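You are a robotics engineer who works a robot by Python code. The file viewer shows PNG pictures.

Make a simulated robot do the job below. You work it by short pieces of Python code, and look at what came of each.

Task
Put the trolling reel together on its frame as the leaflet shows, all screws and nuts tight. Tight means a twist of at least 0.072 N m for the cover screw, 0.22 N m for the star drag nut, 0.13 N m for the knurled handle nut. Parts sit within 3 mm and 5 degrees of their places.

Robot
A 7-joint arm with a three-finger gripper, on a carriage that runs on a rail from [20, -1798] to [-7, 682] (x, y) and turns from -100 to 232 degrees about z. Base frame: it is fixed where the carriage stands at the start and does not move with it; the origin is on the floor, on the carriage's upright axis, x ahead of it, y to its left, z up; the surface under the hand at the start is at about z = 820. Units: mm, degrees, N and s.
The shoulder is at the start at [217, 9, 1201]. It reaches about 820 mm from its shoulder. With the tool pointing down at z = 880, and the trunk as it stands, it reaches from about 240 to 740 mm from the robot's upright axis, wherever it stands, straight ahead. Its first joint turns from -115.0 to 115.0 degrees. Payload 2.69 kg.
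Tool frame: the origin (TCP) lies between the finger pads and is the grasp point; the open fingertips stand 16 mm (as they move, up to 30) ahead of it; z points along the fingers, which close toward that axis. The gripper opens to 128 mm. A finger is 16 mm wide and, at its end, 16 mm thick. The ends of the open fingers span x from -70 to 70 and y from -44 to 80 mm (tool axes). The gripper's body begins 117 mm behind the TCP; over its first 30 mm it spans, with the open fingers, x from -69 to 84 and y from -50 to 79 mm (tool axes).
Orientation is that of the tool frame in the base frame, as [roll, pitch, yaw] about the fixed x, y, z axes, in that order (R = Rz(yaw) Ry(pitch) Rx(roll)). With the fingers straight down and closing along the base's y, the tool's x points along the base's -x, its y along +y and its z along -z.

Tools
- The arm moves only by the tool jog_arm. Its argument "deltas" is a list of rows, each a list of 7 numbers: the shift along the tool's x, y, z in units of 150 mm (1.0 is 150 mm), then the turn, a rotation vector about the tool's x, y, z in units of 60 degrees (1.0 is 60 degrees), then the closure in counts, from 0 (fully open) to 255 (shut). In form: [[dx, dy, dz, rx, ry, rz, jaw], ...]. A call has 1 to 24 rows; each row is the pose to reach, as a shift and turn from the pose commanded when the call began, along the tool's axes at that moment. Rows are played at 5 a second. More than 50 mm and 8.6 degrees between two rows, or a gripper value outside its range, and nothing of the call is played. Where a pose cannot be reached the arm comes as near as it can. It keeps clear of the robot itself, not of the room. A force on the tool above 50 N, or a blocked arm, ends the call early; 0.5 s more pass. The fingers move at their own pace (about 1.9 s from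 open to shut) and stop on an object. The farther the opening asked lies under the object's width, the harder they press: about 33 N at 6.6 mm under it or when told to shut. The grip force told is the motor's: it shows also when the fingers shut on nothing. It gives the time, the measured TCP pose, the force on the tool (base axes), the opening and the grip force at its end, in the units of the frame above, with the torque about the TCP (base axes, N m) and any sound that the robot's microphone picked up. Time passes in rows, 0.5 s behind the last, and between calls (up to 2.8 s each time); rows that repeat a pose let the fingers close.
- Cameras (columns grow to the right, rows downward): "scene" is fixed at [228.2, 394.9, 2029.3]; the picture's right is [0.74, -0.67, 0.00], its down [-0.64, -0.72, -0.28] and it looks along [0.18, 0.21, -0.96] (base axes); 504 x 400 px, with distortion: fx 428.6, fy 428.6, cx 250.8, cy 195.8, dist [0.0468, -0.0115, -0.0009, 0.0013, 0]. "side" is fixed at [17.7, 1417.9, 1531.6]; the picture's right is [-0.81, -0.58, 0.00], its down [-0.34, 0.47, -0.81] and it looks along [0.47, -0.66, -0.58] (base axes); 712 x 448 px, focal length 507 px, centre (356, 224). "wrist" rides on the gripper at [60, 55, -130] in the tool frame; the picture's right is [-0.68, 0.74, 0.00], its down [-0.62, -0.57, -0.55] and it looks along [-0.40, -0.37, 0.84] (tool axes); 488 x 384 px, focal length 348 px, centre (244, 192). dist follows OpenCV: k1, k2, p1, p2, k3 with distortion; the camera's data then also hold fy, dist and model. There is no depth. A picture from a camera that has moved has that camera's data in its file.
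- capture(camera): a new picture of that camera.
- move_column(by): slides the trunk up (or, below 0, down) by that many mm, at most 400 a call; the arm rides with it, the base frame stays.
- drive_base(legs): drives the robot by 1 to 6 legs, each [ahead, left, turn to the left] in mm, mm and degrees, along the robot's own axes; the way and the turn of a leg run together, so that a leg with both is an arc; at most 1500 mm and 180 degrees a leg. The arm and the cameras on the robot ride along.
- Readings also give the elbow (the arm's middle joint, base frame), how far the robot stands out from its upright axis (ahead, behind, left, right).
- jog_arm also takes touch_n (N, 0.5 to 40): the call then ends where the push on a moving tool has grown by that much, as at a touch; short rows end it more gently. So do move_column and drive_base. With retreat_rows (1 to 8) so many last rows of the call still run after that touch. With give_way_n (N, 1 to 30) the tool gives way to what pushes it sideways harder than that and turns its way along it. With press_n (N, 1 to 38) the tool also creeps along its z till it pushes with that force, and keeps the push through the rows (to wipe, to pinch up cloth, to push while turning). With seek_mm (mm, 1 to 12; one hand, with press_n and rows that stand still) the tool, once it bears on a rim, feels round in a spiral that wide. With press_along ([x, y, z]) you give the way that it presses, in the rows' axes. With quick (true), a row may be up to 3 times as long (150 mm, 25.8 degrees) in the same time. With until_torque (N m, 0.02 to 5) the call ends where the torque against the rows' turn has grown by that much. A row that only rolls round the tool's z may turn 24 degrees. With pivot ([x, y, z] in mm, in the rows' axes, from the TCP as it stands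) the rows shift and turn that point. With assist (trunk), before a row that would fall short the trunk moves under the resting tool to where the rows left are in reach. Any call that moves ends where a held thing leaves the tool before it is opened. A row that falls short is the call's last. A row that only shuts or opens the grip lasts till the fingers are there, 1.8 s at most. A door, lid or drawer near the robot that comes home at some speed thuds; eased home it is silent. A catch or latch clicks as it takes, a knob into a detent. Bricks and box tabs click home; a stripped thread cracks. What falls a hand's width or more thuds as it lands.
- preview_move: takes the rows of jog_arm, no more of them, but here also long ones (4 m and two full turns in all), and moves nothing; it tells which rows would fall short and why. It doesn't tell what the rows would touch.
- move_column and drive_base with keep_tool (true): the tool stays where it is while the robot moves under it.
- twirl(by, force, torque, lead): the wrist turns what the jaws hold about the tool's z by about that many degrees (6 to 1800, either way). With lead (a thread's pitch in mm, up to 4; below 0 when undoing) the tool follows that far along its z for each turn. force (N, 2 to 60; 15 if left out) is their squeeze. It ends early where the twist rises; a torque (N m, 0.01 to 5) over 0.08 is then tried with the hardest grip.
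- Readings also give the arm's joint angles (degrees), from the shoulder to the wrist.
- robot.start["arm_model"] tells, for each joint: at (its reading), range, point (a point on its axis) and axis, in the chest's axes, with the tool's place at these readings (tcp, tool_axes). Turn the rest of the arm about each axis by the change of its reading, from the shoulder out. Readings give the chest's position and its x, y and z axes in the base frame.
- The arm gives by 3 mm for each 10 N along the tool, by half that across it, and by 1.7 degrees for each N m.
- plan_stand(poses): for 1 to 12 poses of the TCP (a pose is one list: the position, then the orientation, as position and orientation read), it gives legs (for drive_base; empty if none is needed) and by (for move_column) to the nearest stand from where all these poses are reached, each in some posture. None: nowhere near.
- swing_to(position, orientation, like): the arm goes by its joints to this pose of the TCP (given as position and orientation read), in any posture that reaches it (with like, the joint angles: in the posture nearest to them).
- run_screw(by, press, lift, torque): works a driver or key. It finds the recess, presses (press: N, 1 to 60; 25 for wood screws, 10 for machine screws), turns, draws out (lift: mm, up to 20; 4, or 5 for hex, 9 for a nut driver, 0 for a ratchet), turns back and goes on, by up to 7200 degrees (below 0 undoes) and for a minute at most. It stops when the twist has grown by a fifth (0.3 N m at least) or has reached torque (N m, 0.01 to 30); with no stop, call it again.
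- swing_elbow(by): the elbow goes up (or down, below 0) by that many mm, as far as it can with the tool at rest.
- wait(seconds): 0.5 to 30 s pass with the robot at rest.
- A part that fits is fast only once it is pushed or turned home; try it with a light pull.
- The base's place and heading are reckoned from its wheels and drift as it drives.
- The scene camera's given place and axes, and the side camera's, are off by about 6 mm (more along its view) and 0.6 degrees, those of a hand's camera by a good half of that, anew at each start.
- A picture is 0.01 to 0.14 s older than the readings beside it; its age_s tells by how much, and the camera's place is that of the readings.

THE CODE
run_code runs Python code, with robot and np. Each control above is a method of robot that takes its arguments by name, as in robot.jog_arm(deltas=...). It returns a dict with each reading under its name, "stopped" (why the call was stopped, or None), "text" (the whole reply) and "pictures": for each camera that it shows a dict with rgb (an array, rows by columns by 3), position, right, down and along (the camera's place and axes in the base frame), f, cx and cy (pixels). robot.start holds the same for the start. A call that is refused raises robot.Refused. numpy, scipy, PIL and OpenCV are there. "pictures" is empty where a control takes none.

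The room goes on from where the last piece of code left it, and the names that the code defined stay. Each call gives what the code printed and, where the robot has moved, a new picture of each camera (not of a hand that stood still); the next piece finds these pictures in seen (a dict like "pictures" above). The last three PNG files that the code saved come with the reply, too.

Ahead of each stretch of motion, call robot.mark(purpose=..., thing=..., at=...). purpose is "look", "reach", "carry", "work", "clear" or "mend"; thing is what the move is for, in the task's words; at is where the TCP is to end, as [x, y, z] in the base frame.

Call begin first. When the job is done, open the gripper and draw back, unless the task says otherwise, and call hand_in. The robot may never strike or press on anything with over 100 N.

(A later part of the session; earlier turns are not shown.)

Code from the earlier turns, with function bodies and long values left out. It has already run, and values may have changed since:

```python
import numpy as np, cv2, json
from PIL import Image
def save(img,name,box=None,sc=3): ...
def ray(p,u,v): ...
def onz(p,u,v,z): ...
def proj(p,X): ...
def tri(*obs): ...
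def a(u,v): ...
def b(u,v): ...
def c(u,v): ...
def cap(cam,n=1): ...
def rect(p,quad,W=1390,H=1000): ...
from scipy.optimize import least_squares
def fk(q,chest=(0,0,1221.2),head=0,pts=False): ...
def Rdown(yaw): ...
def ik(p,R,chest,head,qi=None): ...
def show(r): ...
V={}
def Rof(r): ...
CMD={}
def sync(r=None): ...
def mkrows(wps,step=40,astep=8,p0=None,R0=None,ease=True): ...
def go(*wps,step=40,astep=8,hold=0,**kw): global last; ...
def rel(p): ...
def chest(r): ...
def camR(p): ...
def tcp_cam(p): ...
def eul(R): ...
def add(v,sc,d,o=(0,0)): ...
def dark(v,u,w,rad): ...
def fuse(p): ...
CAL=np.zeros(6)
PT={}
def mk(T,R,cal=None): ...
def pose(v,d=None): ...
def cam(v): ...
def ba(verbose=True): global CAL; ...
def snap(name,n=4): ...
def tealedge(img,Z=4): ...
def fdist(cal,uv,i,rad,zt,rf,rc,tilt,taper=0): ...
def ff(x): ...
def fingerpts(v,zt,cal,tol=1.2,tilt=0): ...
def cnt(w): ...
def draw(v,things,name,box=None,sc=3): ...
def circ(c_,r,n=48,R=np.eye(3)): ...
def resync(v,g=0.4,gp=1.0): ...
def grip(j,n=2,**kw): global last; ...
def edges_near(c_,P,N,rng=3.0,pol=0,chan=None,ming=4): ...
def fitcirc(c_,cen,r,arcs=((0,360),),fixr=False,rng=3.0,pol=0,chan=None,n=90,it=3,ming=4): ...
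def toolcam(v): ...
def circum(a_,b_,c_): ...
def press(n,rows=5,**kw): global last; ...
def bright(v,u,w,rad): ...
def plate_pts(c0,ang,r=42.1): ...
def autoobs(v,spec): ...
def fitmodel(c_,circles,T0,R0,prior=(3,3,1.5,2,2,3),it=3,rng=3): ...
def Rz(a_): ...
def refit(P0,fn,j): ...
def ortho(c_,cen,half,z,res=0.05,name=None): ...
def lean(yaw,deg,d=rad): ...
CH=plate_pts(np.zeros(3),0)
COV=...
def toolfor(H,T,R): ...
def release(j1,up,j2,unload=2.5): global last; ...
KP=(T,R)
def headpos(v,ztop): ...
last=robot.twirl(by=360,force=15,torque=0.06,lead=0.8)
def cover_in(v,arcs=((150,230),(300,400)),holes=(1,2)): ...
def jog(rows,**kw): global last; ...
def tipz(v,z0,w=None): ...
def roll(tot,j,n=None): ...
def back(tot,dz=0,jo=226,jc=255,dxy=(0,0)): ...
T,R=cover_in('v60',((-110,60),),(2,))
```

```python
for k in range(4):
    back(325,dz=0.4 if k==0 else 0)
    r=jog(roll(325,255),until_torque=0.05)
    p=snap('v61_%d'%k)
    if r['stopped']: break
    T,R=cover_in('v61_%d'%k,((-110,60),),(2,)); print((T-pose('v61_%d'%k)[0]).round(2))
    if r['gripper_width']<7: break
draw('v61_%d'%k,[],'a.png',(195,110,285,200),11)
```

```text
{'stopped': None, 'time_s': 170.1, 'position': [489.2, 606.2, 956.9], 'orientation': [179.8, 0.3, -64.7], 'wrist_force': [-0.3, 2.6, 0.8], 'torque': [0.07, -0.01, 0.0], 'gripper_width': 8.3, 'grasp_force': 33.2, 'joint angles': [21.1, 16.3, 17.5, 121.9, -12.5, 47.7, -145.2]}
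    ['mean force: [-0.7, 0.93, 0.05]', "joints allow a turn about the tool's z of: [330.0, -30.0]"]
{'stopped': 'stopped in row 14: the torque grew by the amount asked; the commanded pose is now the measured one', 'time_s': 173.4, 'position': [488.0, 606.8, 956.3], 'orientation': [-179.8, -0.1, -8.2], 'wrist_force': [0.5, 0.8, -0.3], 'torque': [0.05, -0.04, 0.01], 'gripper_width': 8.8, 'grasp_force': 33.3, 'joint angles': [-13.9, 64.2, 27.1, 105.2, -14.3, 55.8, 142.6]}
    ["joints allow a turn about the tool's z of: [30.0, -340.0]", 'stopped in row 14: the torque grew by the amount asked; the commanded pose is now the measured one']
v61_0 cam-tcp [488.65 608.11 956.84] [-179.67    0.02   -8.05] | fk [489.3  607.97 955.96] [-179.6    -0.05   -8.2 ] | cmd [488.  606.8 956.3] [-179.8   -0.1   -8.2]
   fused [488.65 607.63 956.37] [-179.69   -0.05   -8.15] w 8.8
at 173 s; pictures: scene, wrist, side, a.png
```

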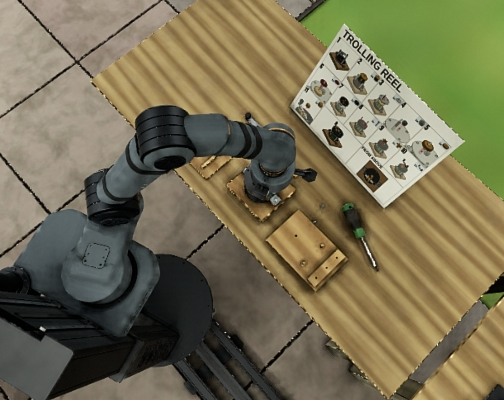

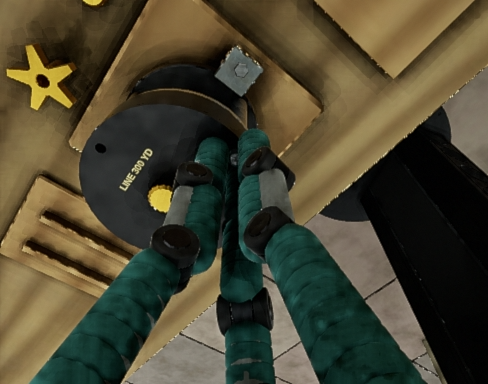

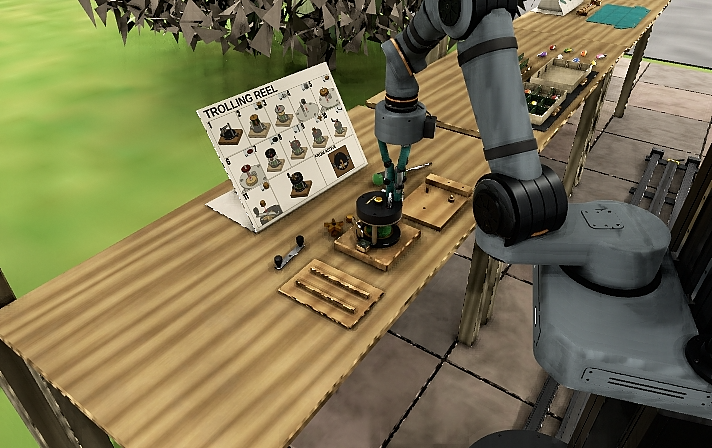

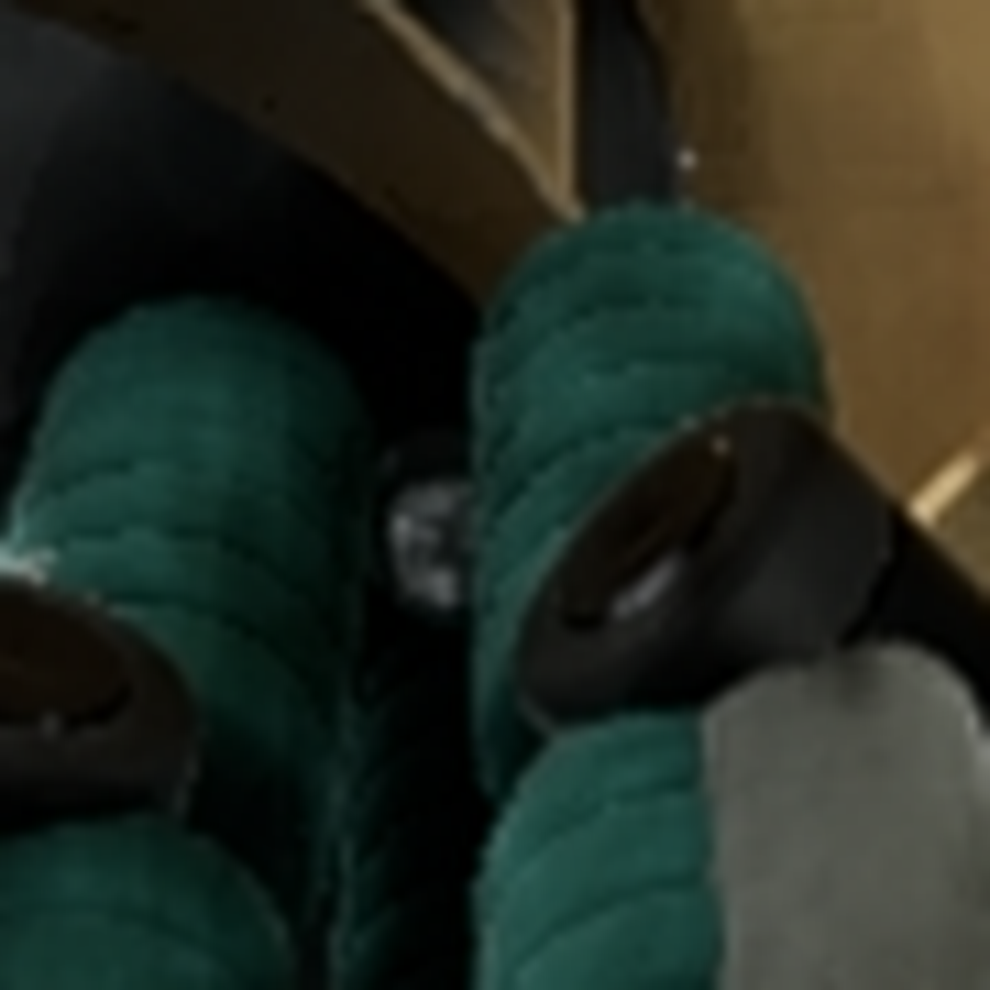

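```python
back(158,dz=-1.0,jo=222,jc=None)
p=snap('v62'); Th,Rh=pose('v62'); T,R=cover_in('v62'); Hh=T+R@(CH[3]*42.2/42.1); print(Hh-Th)
def bri(v,g=0.55):
    c_=cam(v); c_['rgb']=255*(np.clip(c_['rgb'],0,255)/255)**g; return c_
draw(bri('v62'),[circ(Hh+[0,0,z],4.6,24) for z in (0,)]+[Hh+[0,0,z] for z in range(0,10)],'a.png',(215,135,260,180),22)
Th,Rh=pose('v54'); T,R=cover_in('v54'); H54=T+R@(CH[3]*42.2/42.1)
draw(bri('v54'),[circ(H54+[0,0,z],4.6,24) for z in (0,)]+[H54+[0,0,z] for z in range(0,10)],'b.png',(215,135,260,180),22)
save(cap('side',3)['rgb'],'c.png',(360,175,415,230),16)
```

```text
{'stopped': None, 'time_s': 175.9, 'position': [488.5, 607.4, 957.6], 'orientation': [-179.9, 0.1, 149.9], 'wrist_force': [-1.1, -1.3, 1.1], 'torque': [0.01, -0.02, -0.04], 'gripper_width': 16.9, 'grasp_force': 0.0, 'joint angles': [3.4, 41.8, 20.6, 116.3, -13.2, 50.1, -8.6]}
    ["joints allow a turn about the tool's z of: [190.0, -180.0]"]
v62 cam-tcp [489.49 608.29 958.11] [-179.99    0.1   150.11] | fk [488.39 607.66 957.35] [-179.98    0.09  150.16] | cmd [488.5 607.4 957.6] [-179.9    0.1  149.9]
   fused [488.79 607.78 957.69] [-179.96    0.09  150.06] w 16.9
  fit [-0.24  1.24 -0.01  0.01 -0.09  0.04] sd [0.05 0.07 0.18 0.1  0.26 0.12] med 0.15
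[  0.33470013   0.9445081  -29.65196071]
  fit [ 0.81 -0.    0.01  0.02 -0.03  0.18] sd [0.04 0.06 0.12 0.1  0.11 0.11] med 0.13
at 176 s; pictures: scene, wrist, side, a.png, b.png, c.png
```

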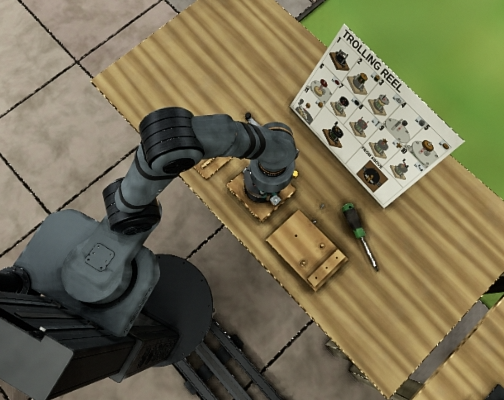

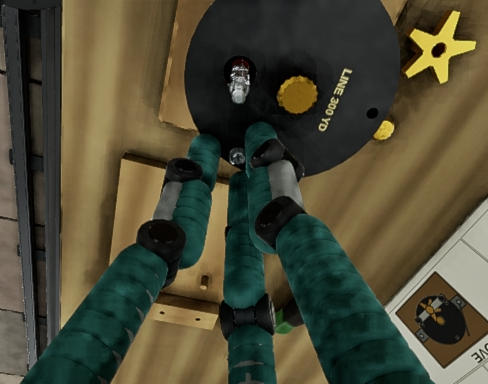

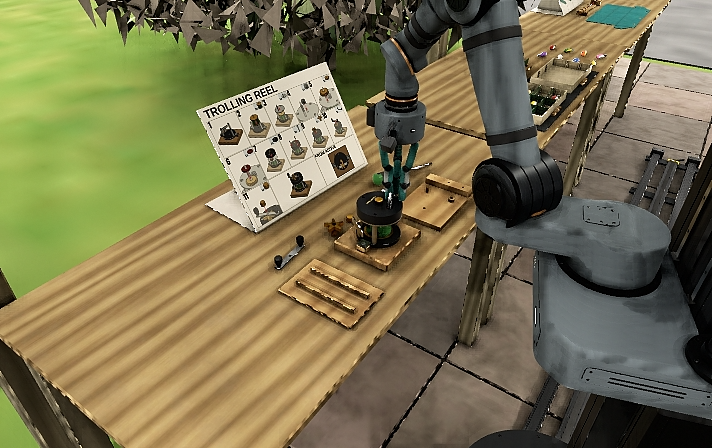

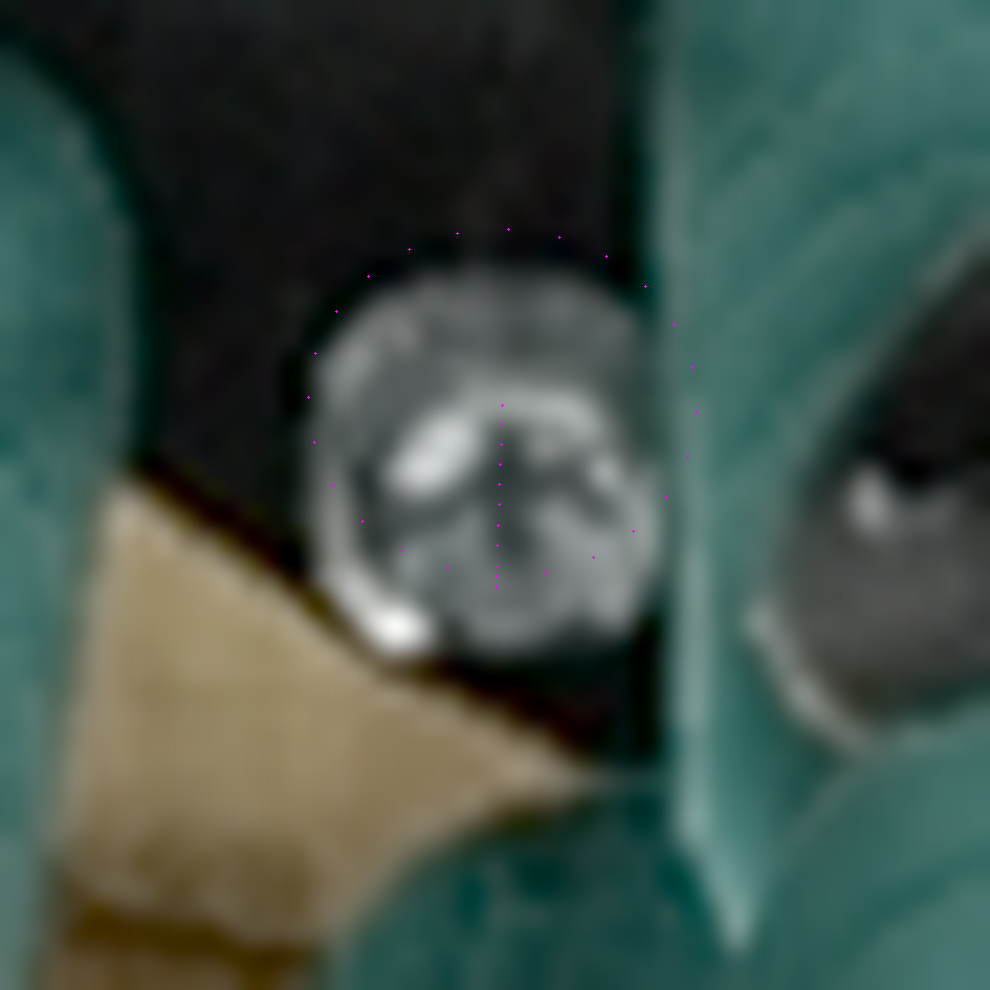

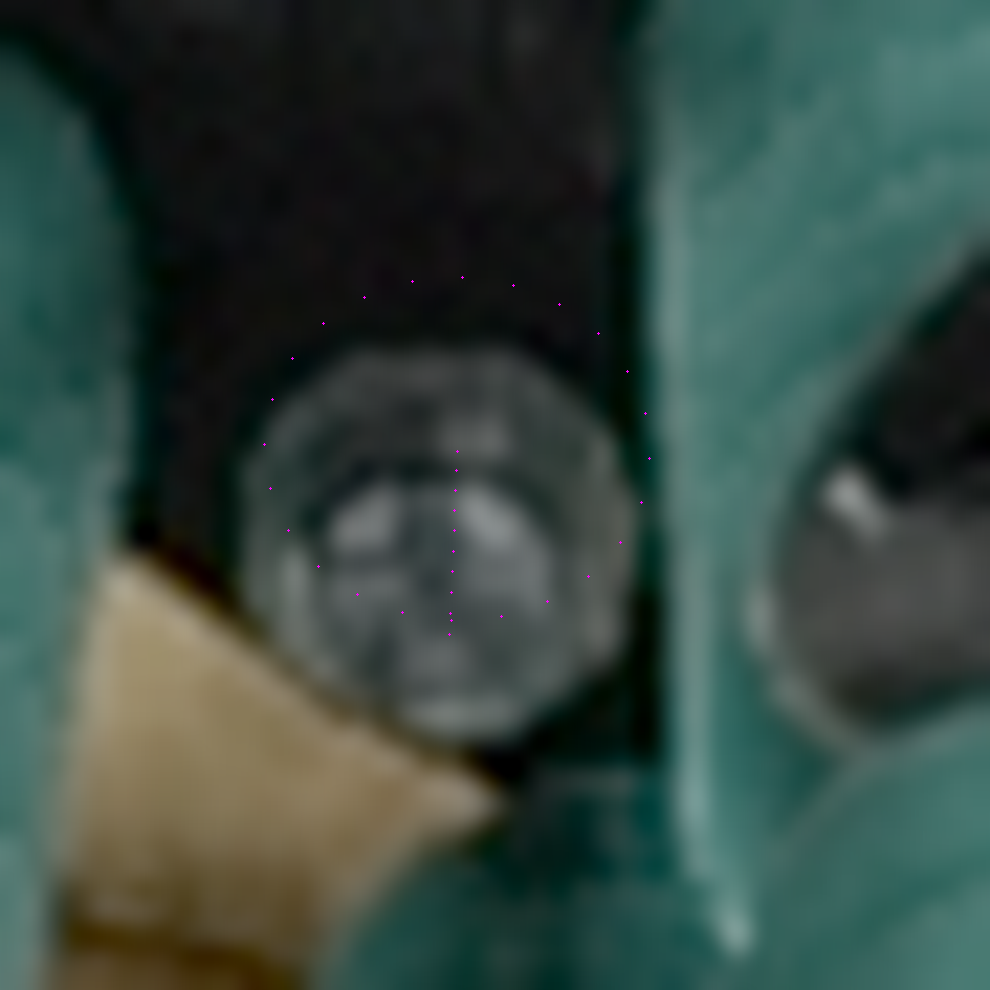

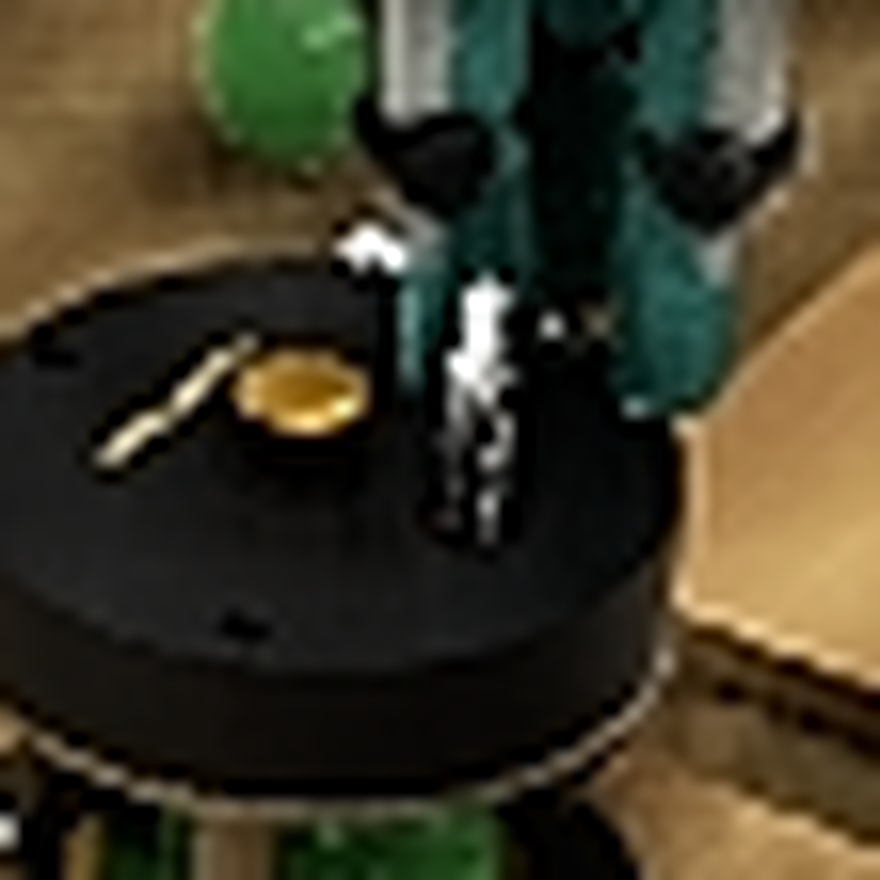

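```python
back(147,jo=226)
p=snap('v63')
r=jog(roll(325,255),until_torque=0.05)
p=snap('v64'); T,R=cover_in('v64',((-110,60),),(2,)); print((T-pose('v64')[0]).round(2))
```

```text
{'stopped': None, 'time_s': 179.1, 'position': [488.3, 607.5, 956.9], 'orientation': [-180.0, 0.0, -63.0], 'wrist_force': [1.7, 0.6, 0.5], 'torque': [0.01, 0.0, 0.0], 'gripper_width': 8.5, 'grasp_force': 33.2, 'joint angles': [25.3, 9.9, 16.6, 123.0, -12.2, 46.9, -144.7]}
    ['mean force: [0.94, 0.52, 0.1]', "joints allow a turn about the tool's z of: [340.0, -30.0]"]
v63 cam-tcp [488.55 608.79 957.3 ] [-179.94    0.14  -62.94] | fk [489.56 607.63 957.52] [-179.92   -0.04  -62.88] | cmd [488.3 607.5 956.9] [180.   0. -63.]
   fused [488.8  607.97 957.24] [-179.95    0.03  -62.94] w 8.5
{'stopped': 'stopped in row 14: the torque grew by the amount asked; the commanded pose is now the measured one', 'time_s': 182.3, 'position': [490.3, 608.3, 956.8], 'orientation': [-179.6, 0.1, -0.9], 'wrist_force': [0.2, 0.4, -0.6], 'torque': [-0.01, 0.06, -0.02], 'gripper_width': 8.5, 'grasp_force': 32.5, 'joint angles': [-12.2, 62.0, 26.5, 106.2, -14.4, 55.5, 136.0]}
    ["joints allow a turn about the tool's z of: [40.0, -330.0]", 'stopped in row 14: the torque grew by the amount asked; the commanded pose is now the measured one']
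v64 cam-tcp [488.44 607.89 957.89] [-179.78    0.17   -0.85] | fk [489.53 607.94 956.58] [-179.66    0.1    -0.89] | cmd [490.3 608.3 956.8] [-179.6    0.1   -0.9]
   fused [489.42 608.04 957.09] [-179.68    0.12   -0.88] w 8.5
  fit [-0.2   0.72  0.27 -0.   -0.    0.16] sd [0.05 0.21 0.44 0.1  0.1  0.18] med 0.14
[ 13.6   40.03 -28.79]
at 182 s; pictures: scene, wrist, side
```

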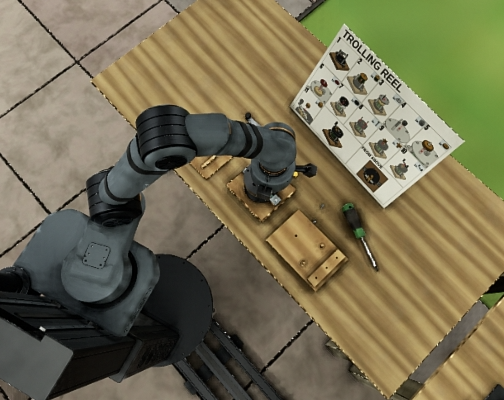

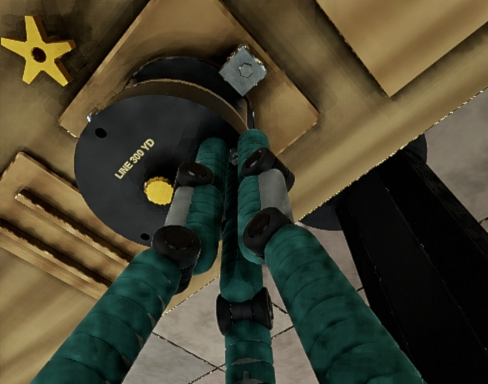

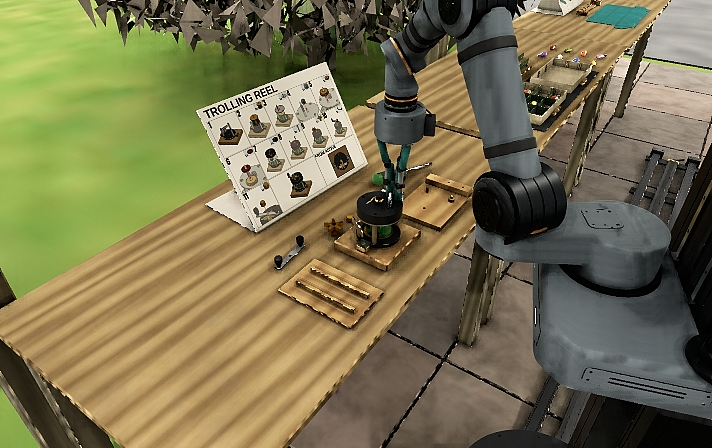

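```python
back(300,dz=-1.3,jo=226)
p=snap('v65')
r=jog(roll(325,255),until_torque=0.05)
p=snap('v66'); T,R=cover_in('v66',((-110,60),),(2,)); print((T-pose('v66')[0]).round(2))
```

```text
{'stopped': None, 'time_s': 186.9, 'position': [488.8, 607.4, 957.0], 'orientation': [-179.6, 0.2, -60.7], 'wrist_force': [-0.4, 0.3, 0.1], 'torque': [0.03, 0.01, 0.02], 'gripper_width': 8.5, 'grasp_force': 33.0, 'joint angles': [27.2, 7.4, 16.4, 123.4, -11.5, 46.5, -146.6]}
    ['mean force: [-0.22, 0.58, 0.16]', "joints allow a turn about the tool's z of: [340.0, -30.0]"]
v65 cam-tcp [489.09 608.71 956.87] [-179.55    0.13  -60.66] | fk [489.18 607.26 957.61] [-179.56    0.13  -60.72] | cmd [488.8 607.4 957. ] [-179.6    0.2  -60.7]
   fused [489.02 607.79 957.16] [-179.57    0.15  -60.69] w 8.5
{'stopped': 'stopped in row 2: the torque grew by the amount asked; the commanded pose is now the measured one', 'time_s': 187.7, 'position': [488.8, 607.4, 956.9], 'orientation': [-179.5, 0.4, -69.8], 'wrist_force': [0.5, -1.4, -0.4], 'torque': [0.07, 0.01, -0.06], 'gripper_width': 8.5, 'grasp_force': 32.9, 'joint angles': [26.3, 8.6, 16.4, 123.4, -11.4, 46.4, -137.9]}
    ["joints allow a turn about the tool's z of: [330.0, -40.0]", 'stopped in row 2: the torque grew by the amount asked; the commanded pose is now the measured one']
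v66 cam-tcp [488.5  606.98 958.55] [-179.46    0.22  -69.82] | fk [489.26 607.27 958.51] [-179.49    0.18  -69.74] | cmd [488.8 607.4 956.9] [-179.5    0.4  -69.8]
   fused [488.85 607.22 957.99] [-179.48    0.27  -69.79] w 8.5
  fit [-2.49 -0.78  2.03  0.   -0.01  0.  ] sd [0.37 0.32 0.66 0.1  0.1  0.3 ] med 0.31
[ 11.88  39.35 -27.93]
at 188 s; pictures: scene, wrist, side
```

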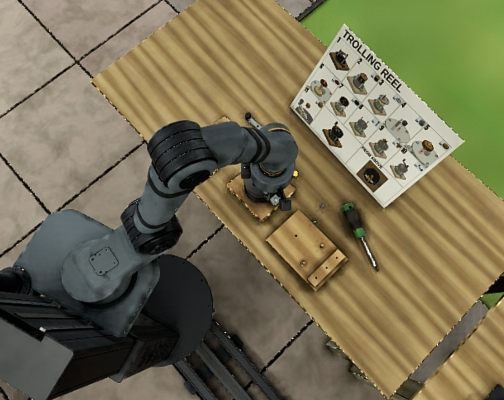

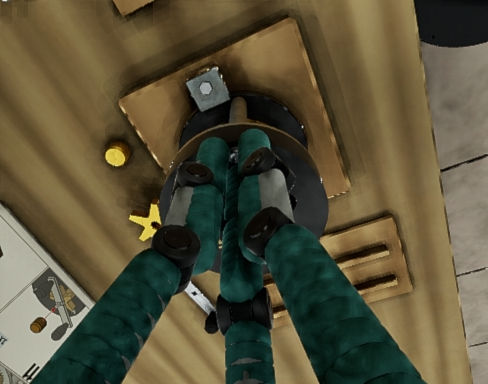

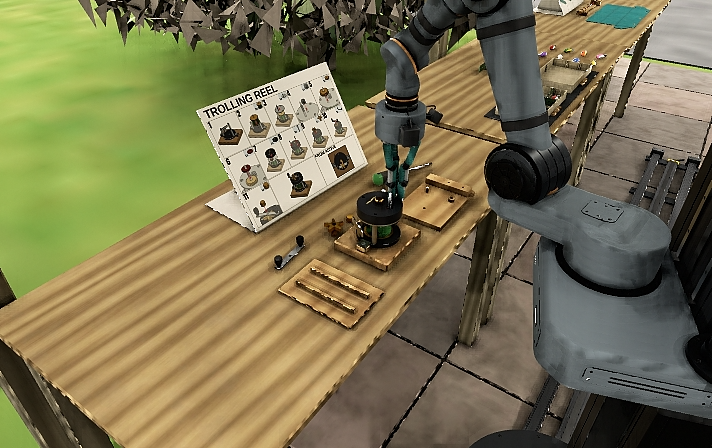

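```python
FPOLY=np.array([(190,130),(278,118),(305,165),(302,222),(452,384),(20,384),(132,232),(164,162)],np.float32)
def cover_auto(v,poly=FPOLY):
    c_=cam(v); circles=[]
    def vis(P): return np.array([cv2.pointPolygonTest(poly,(float(u),float(w)),False)<0 and 4<u<484 and 4<w<380 for u,w in np.atleast_2d(proj(c_,P))])
    th=np.arange(0,360,10.); ok=vis(KP[0]+np.stack([49.65*np.cos(np.radians(th+5)),49.65*np.sin(np.radians(th+5)),0*th],1)@KP[1].T)
    circles.append(((0,0,0),49.65,tuple((t,t+10) for t in th[ok]),100))
    for i in (2,3,4):
        if i not in DONE and vis(KP[0]+KP[1]@np.array(COV[i][0]))[0]: circles.append(COV[i])
    T,R=fitmodel(c_,circles,KP[0],KP[1],prior=(3,3,2,.05,.05,.2),rng=2.5); return T,R
DONE={4}
for v in ('v53','v54','v55','v56','v57','v59','v60','v61_0','v62','v63','v64','v65','v66'):
    T,R=cover_auto(v); Th,Rh=pose(v); print(v,V[v]['w'],(T+R@(CH[3]*42.2/42.1)-Th).round(2),Th.round(1))
draw(bri('v66'),[],'a.png',(205,125,270,190),14)
```

```text
fit [-0.22  0.42 -0.17  0.01  0.01  0.14] sd [0.04 0.06 0.09 0.05 0.05 0.14] med 0.12
v53 8.3 [  0.48  -0.07 -28.38] [488.7 608.  956.3]
  fit [ 0.87 -0.09 -0.1   0.   -0.    0.21] sd [0.04 0.07 0.09 0.05 0.05 0.16] med 0.14
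v54 16.9 [ -0.13  -1.   -30.44] [490.5 608.4 958.4]
  fit [-0.92 -0.73  0.21  0.01  0.   -0.2 ] sd [0.04 0.06 0.09 0.05 0.05 0.16] med 0.13
v55 14.4 [ -0.56   0.12 -29.21] [488.8 606.7 957.5]
  fit [-0.65 -0.12 -0.18  0.01 -0.   -0.12] sd [0.04 0.06 0.09 0.05 0.05 0.13] med 0.13
v56 8.6 [ -0.65   0.22 -31.18] [489.3 607.2 959.1]
  fit [-0.18  0.18 -0.99  0.    0.   -0.03] sd [0.17 0.37 0.58 0.05 0.05 0.15] med 0.13
v57 8.3 [  0.05   0.32 -31.54] [489.1 607.4 958.6]
  fit [-0.65 -0.11  0.06  0.    0.   -0.  ] sd [0.12 1.36 1.75 0.05 0.05 0.2 ] med 0.13
v59 8.3 [ -0.41  -0.62 -30.19] [489.1 608.  958.3]
  fit [-0.34 -0.3  -0.67  0.   -0.    0.  ] sd [0.18 0.39 0.61 0.05 0.05 0.15] med 0.14
v60 8.3 [ -0.28   0.09 -30.35] [489.3 607.1 957.7]
  fit [ 0.03  0.8  -0.27  0.    0.    0.1 ] sd [0.06 0.17 0.27 0.05 0.05 0.15] med 0.13
v61_0 8.8 [  0.79   0.65 -28.56] [488.7 607.6 956.4]
  fit [-0.19  1.18 -0.08  0.   -0.    0.04] sd [0.04 0.06 0.09 0.05 0.05 0.14] med 0.13
v62 16.9 [  0.38   0.89 -29.7 ] [488.8 607.8 957.7]
  fit [-0.92  0.36 -0.29  0.    0.   -0.  ] sd [0.11 0.22 0.37 0.05 0.05 0.2 ] med 0.21
v63 8.5 [ -0.39  -0.11 -29.46] [488.8 608.  957.2]
  fit [-0.21  0.67  0.4   0.   -0.    0.08] sd [0.05 0.15 0.23 0.05 0.05 0.14] med 0.13
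v64 8.5 [ -0.23   0.11 -28.62] [489.4 608.  957.1]
  fit [-0.52  0.52 -0.85 -0.   -0.    0.  ] sd [0.11 0.15 0.42 0.05 0.05 0.2 ] med 0.22
v65 8.5 [ -0.2    0.23 -29.94] [489.  607.8 957.2]
  fit [-1.54  0.06  0.24  0.    0.    0.  ] sd [0.08 1.33 1.7  0.05 0.05 0.2 ] med 0.14
v66 8.5 [ -1.05   0.35 -29.68] [488.9 607.2 958. ]
at 188 s; pictures: a.png
```

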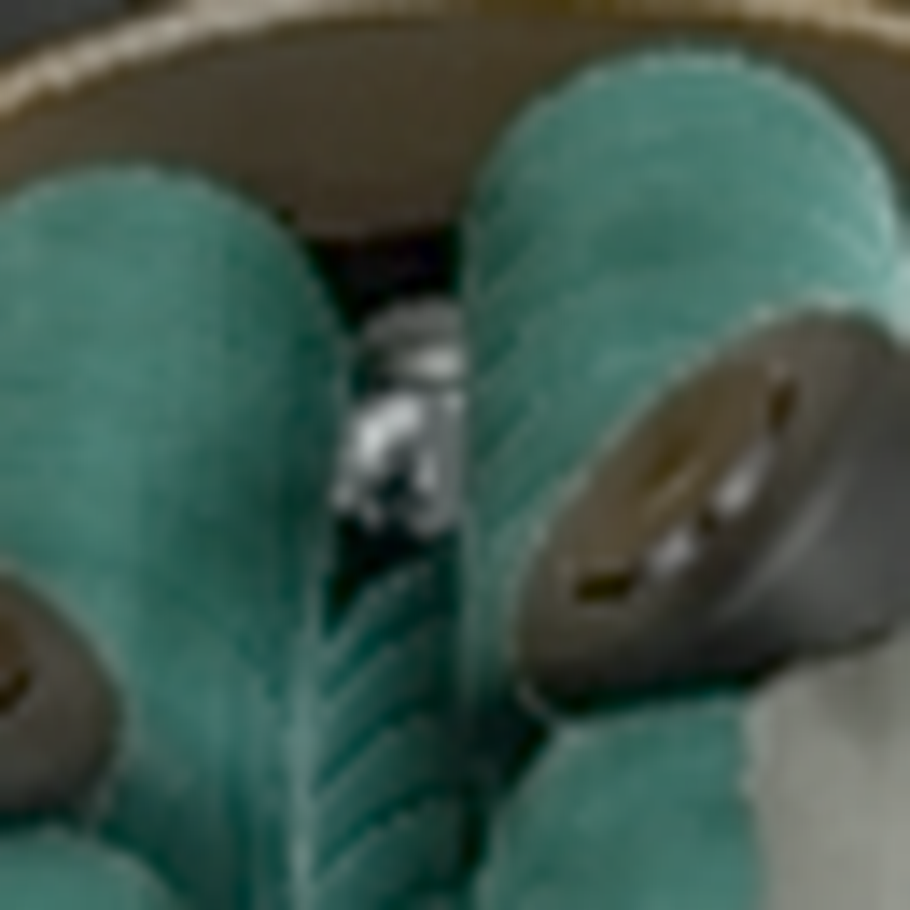

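```python
def strip(vs,box,sc,name,g=0.55):
    ims=[Image.fromarray((255*(np.clip(V[v]['rgb'],0,255)/255)**g).astype(np.uint8)).crop(box).resize((int((box[2]-box[0])*sc),int((box[3]-box[1])*sc)),Image.LANCZOS) for v in vs]
    o=Image.new('RGB',(sum(i.width for i in ims),ims[0].height)); x=0
    for i in ims: o.paste(i,(x,0)); x+=i.width
    o.save(name)
strip(['v59','v63','v65','v66'],(224,132,246,174),16,'a.png')
```

```text
at 188 s; pictures: a.png
```

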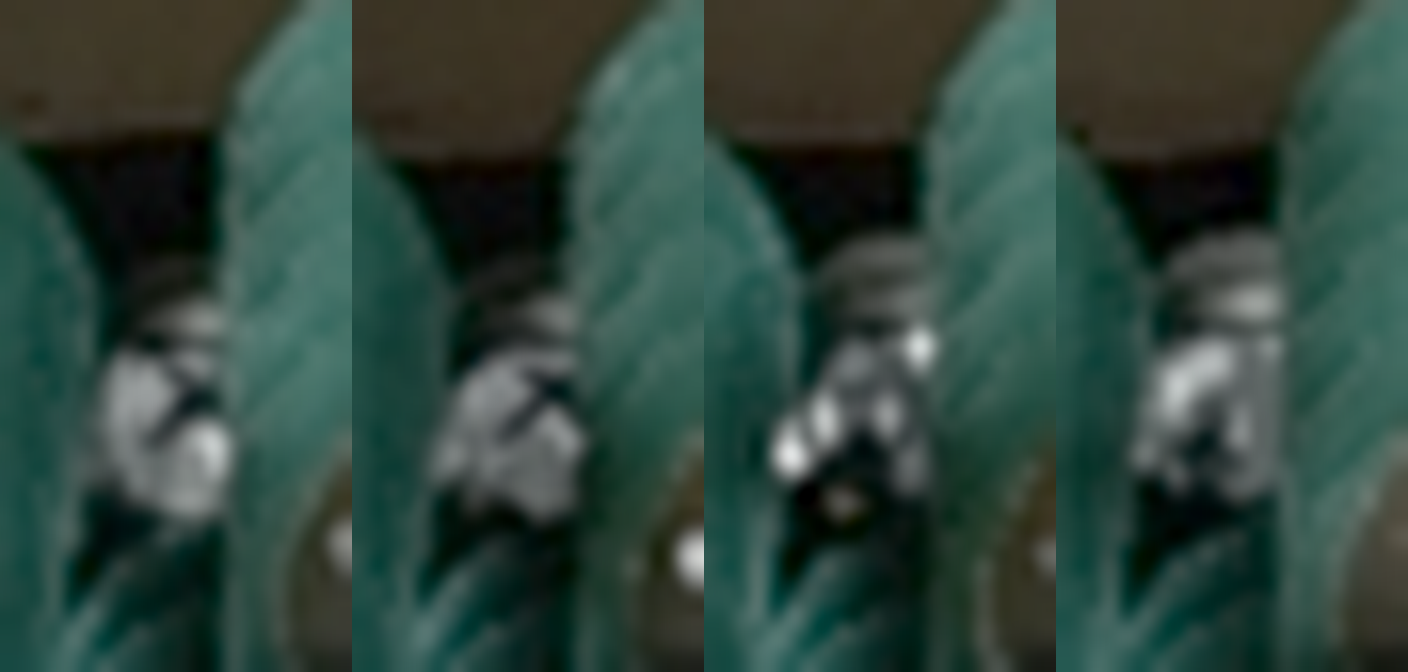

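```python
def eroll(tot,j,vmax=22,acc=6):
    st=[];v=0;rem=abs(tot)
    while rem>1e-6:
        v=min(v+acc,vmax,max(np.sqrt(2*acc*rem)-acc/2,min(rem,acc/2)),rem); st.append(v); rem-=v
    return [[0,0,0,0,0,np.sign(tot)*a_/60,j] for a_ in np.cumsum(st)]
rows=eroll(260,255,14,4); print(len(rows))
r=jog(rows,until_torque=0.06)
p=snap('v67'); T,R=cover_auto('v67'); Th,Rh=pose('v67'); print((T+R@(CH[3]*42.2/42.1)-Th).round(2))
```

```text
22
{'stopped': 'stopped in row 3: the torque grew by the amount asked; the commanded pose is now the measured one', 'time_s': 188.6, 'position': [488.8, 607.4, 956.8], 'orientation': [-179.5, 0.2, -73.5], 'wrist_force': [-0.1, -0.7, -0.6], 'torque': [0.05, 0.04, -0.01], 'gripper_width': 8.5, 'grasp_force': 32.9, 'joint angles': [26.0, 9.2, 16.4, 123.4, -11.5, 46.4, -134.3]}
    ["joints allow a turn about the tool's z of: [330.0, -40.0]", 'stopped in row 3: the torque grew by the amount asked; the commanded pose is now the measured one']
v67 cam-tcp [489.07 608.65 957.84] [-179.53    0.18  -73.31] | fk [488.97 606.6  958.41] [-179.53    0.16  -73.56] | cmd [488.8 607.4 956.8] [-179.5    0.2  -73.5]
   fused [488.95 607.55 957.68] [-179.52    0.18  -73.46] w 8.5
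  fit [-0.69 -0.26  0.51  0.    0.    0.  ] sd [0.06 1.07 1.43 0.05 0.05 0.2 ] med 0.12
[ -0.3   -0.31 -29.11]
at 189 s; pictures: scene, wrist, side
```

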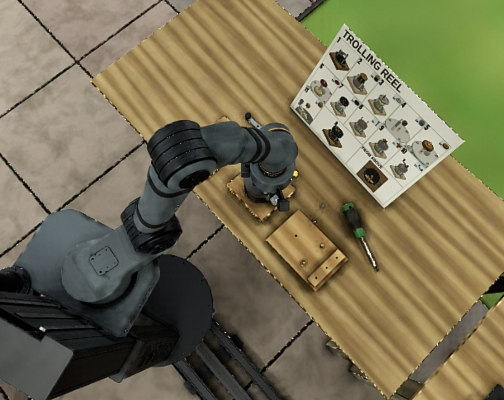

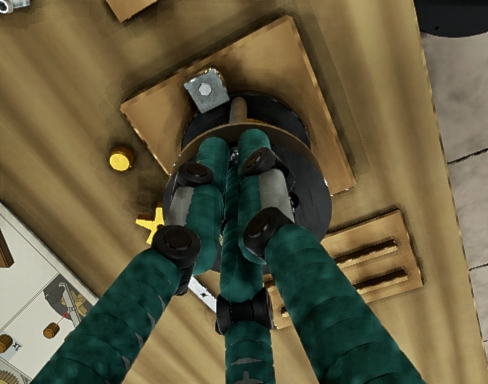

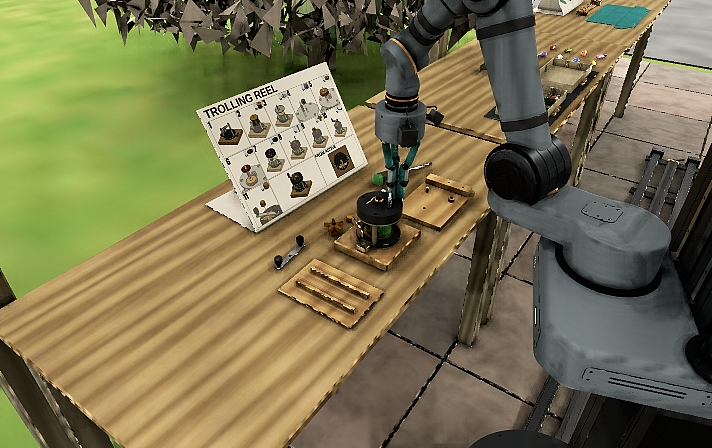

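```python
r=jog([[0,0,0,0,0,2*(i+1)/60,255] for i in range(20)],until_torque=0.11)
p=snap('v68')
strip(['v65','v66','v67','v68'],(224,132,246,174),16,'a.png')
```

```text
{'stopped': 'stopped in row 13: the torque grew by the amount asked; the commanded pose is now the measured one', 'time_s': 193.1, 'position': [488.8, 607.5, 956.8], 'orientation': [-179.6, 0.3, -94.8], 'wrist_force': [0.2, -1.1, -0.5], 'torque': [-0.01, -0.02, -0.01], 'gripper_width': 8.5, 'grasp_force': 33.3, 'joint angles': [23.1, 13.6, 16.6, 123.2, -11.5, 46.4, -114.5]}
    ["joints allow a turn about the tool's z of: [300.0, -70.0]", 'stopped in row 13: the torque grew by the amount asked; the commanded pose is now the measured one']
v68 cam-tcp [488.07 608.61 956.53] [-179.47    0.39  -94.77] | fk [488.42 606.91 958.01] [-179.61    0.31  -94.87] | cmd [488.8 607.5 956.8] [-179.6    0.3  -94.8]
   fused [488.43 607.67 957.11] [-179.56    0.33  -94.81] w 8.5
at 193 s; pictures: scene, wrist, side, a.png
```

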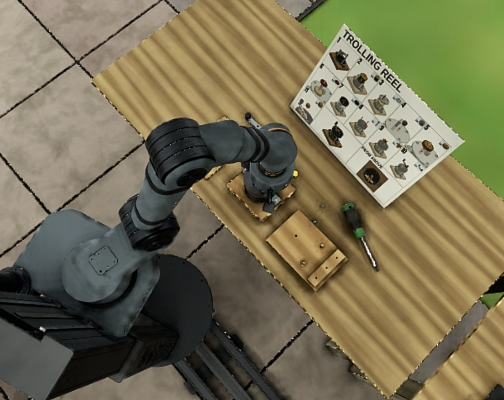

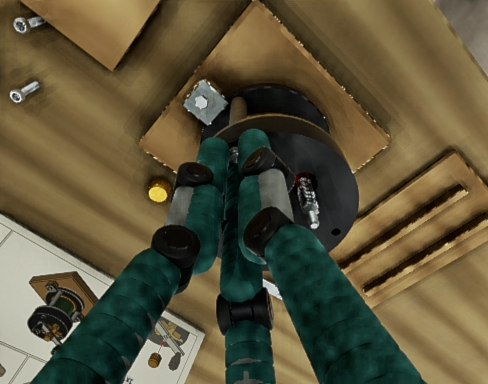

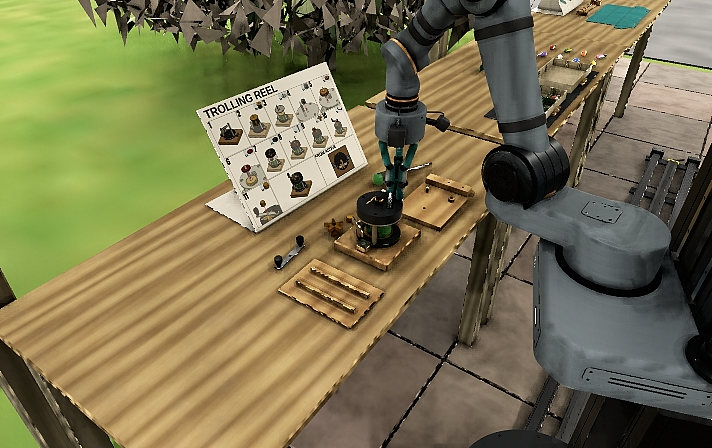

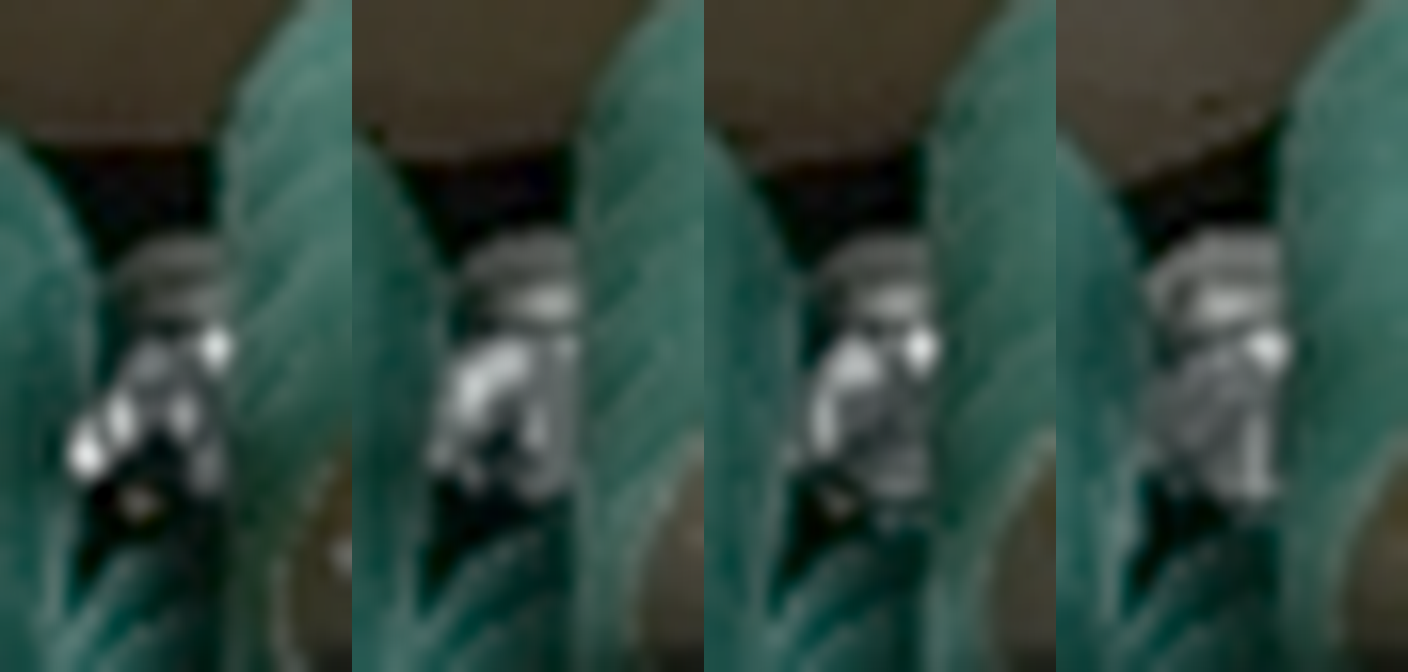

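```python
r=jog([[0,0,0,0,0,1.5*(i+1)/60,255] for i in range(14)],until_torque=0.13)
p=snap('v69')
```

```text
{'stopped': 'stopped in row 3: the torque grew by the amount asked; the commanded pose is now the measured one', 'time_s': 194.1, 'position': [488.7, 607.5, 956.8], 'orientation': [-179.6, 0.2, -97.1], 'wrist_force': [-1.2, -0.4, -0.4], 'torque': [-0.01, -0.03, -0.08], 'gripper_width': 7.6, 'grasp_force': 33.2, 'joint angles': [22.8, 14.1, 16.6, 123.2, -11.5, 46.3, -112.5]}
    ["joints allow a turn about the tool's z of: [300.0, -70.0]", 'stopped in row 3: the torque grew by the amount asked; the commanded pose is now the measured one']
v69 cam-tcp [488.88 608.21 958.43] [-179.62    0.35  -96.92] | fk [488.54 606.54 958.01] [-179.54    0.29  -97.02] | cmd [488.7 607.5 956.8] [-179.6    0.2  -97.1]
   fused [488.71 607.42 957.75] [-179.59    0.28  -97.01] w 7.6
at 194 s; pictures: scene, wrist, side
```

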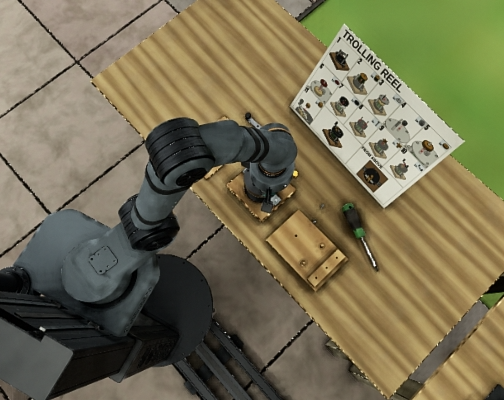

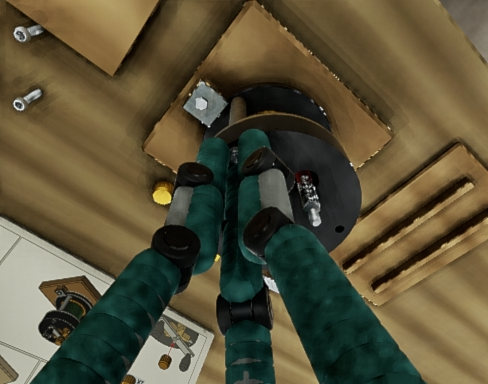

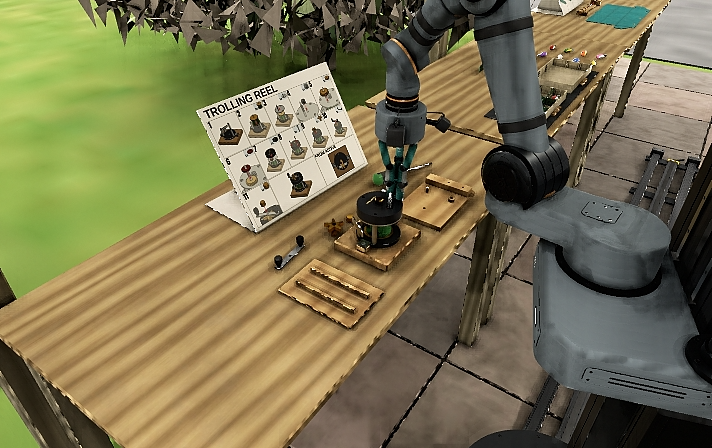

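```python
def tq(n=3):
    global last
    o=[]
    for i in range(n):
        last=robot.wait(seconds=0.5); o.append(last['torque'][2])
    print('tz',o,'yaw',last['orientation'][2],'w',last['gripper_width']); return np.mean(o)
tq(2)
r=jog([[0,0,0,0,0,.5/60,255],[0,0,0,0,0,1/60,255]])
tq(2)
```

```text
tz [-0.06, 0.01] yaw -96.5 w 8.3
{'stopped': None, 'time_s': 195.8, 'position': [488.7, 607.5, 956.8], 'orientation': [-179.5, 0.3, -97.6], 'wrist_force': [0.1, 0.2, -0.3], 'torque': [-0.04, 0.04, 0.04], 'gripper_width': 8.3, 'grasp_force': 32.9, 'joint angles': [22.7, 14.2, 16.6, 123.2, -11.5, 46.3, -111.9]}
    ["joints allow a turn about the tool's z of: [300.0, -70.0]"]
tz [-0.01, 0.04] yaw -97.9 w 7.4
at 197 s; pictures: scene, wrist, side
```

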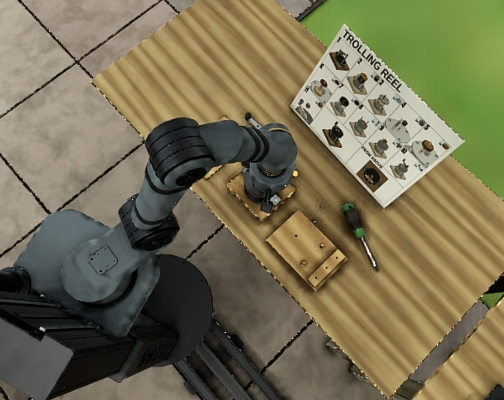

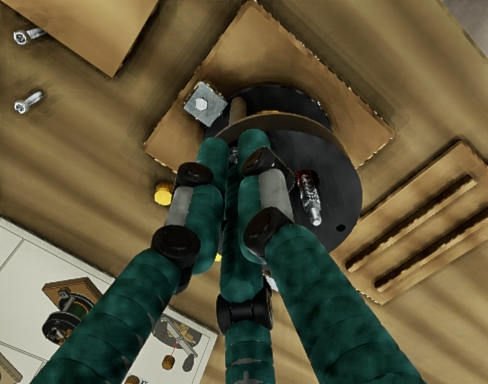

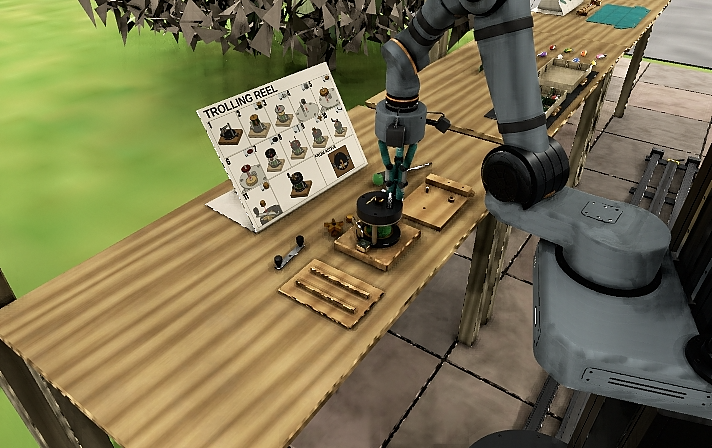

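```python
robot.mark(purpose='clear',thing='cover screw',at=[489,607,985])
release(222,30,215,unload=0.5)
p=snap('v70'); CMD['p']=p['F'][0].copy()
T,R=cover_auto('v70'); print(T,eul(R)); Hh=T+R@(CH[3]*42.2/42.1)
draw(bri('v70'),[circ(Hh,4.6,24)]+[Hh+[0,0,z] for z in range(0,6)],'a.png',(212,105,267,160),18)
robot.mark(purpose='reach',thing='cover screw',at=[545.7,472.3,871.7])
A0=PT['sC'][:2].copy()
go(([520,530,975],258,210),([*A0,925],252,208),([*A0,888],250,208),step=28)
p=snap('v71')
draw('v71',[circ([*A0,z],4.6,24) for z in (845,847)]+[circ([*A0,820.5],2.4,12)],'b.png',(210,110,270,170),16)
```

```text
{'stopped': None, 'time_s': 198.4, 'position': [488.1, 606.9, 987.5], 'orientation': [-179.5, 0.2, -97.8], 'wrist_force': [0.6, 0.3, -0.7], 'torque': [0.03, -0.02, 0.01], 'gripper_width': 20.2, 'grasp_force': 0.0, 'joint angles': [23.4, 13.2, 12.9, 120.1, -13.9, 54.4, -113.7]}
    ["joints allow a turn about the tool's z of: [300.0, -70.0]"]
v70 cam-tcp [489.66 607.85 986.12] [-179.5     0.32  -97.7 ] | fk [488.58 606.52 987.  ] [-179.58    0.31  -97.78] | cmd [488.1 606.9 987.5] [-179.5    0.2  -97.8]
   fused [488.78 607.09 986.87] [-179.53    0.28  -97.76] w 20.2
  fit [-0.78 -0.19  0.27  0.   -0.    0.08] sd [0.07 0.23 0.43 0.05 0.05 0.19] med 0.13
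[502.4370823  647.16483168 928.30334756] [-0.06 -0.01  0.88]
{'stopped': None, 'time_s': 200.7, 'position': [545.8, 472.1, 888.8], 'orientation': [-180.0, 0.1, -110.0], 'wrist_force': [-0.5, 0.1, -0.4], 'torque': [-0.01, 0.01, 0.03], 'gripper_width': 23.7, 'grasp_force': 0.1, 'joint angles': [33.6, 15.4, 40.8, 98.3, -12.1, 47.6, -111.8]}
    ["joints allow a turn about the tool's z of: [300.0, -70.0]"]
v71 cam-tcp [545.27 473.22 889.69] [ 179.98    0.2  -109.92] | fk [546.   471.53 889.58] [-179.97    0.22 -110.01] | cmd [545.72 472.38 888.  ] [ 180.    0. -110.]
   fused [545.69 472.28 889.36] [-180.      0.17 -109.97] w 23.7
at 201 s; pictures: scene, wrist, side, a.png, b.png
```

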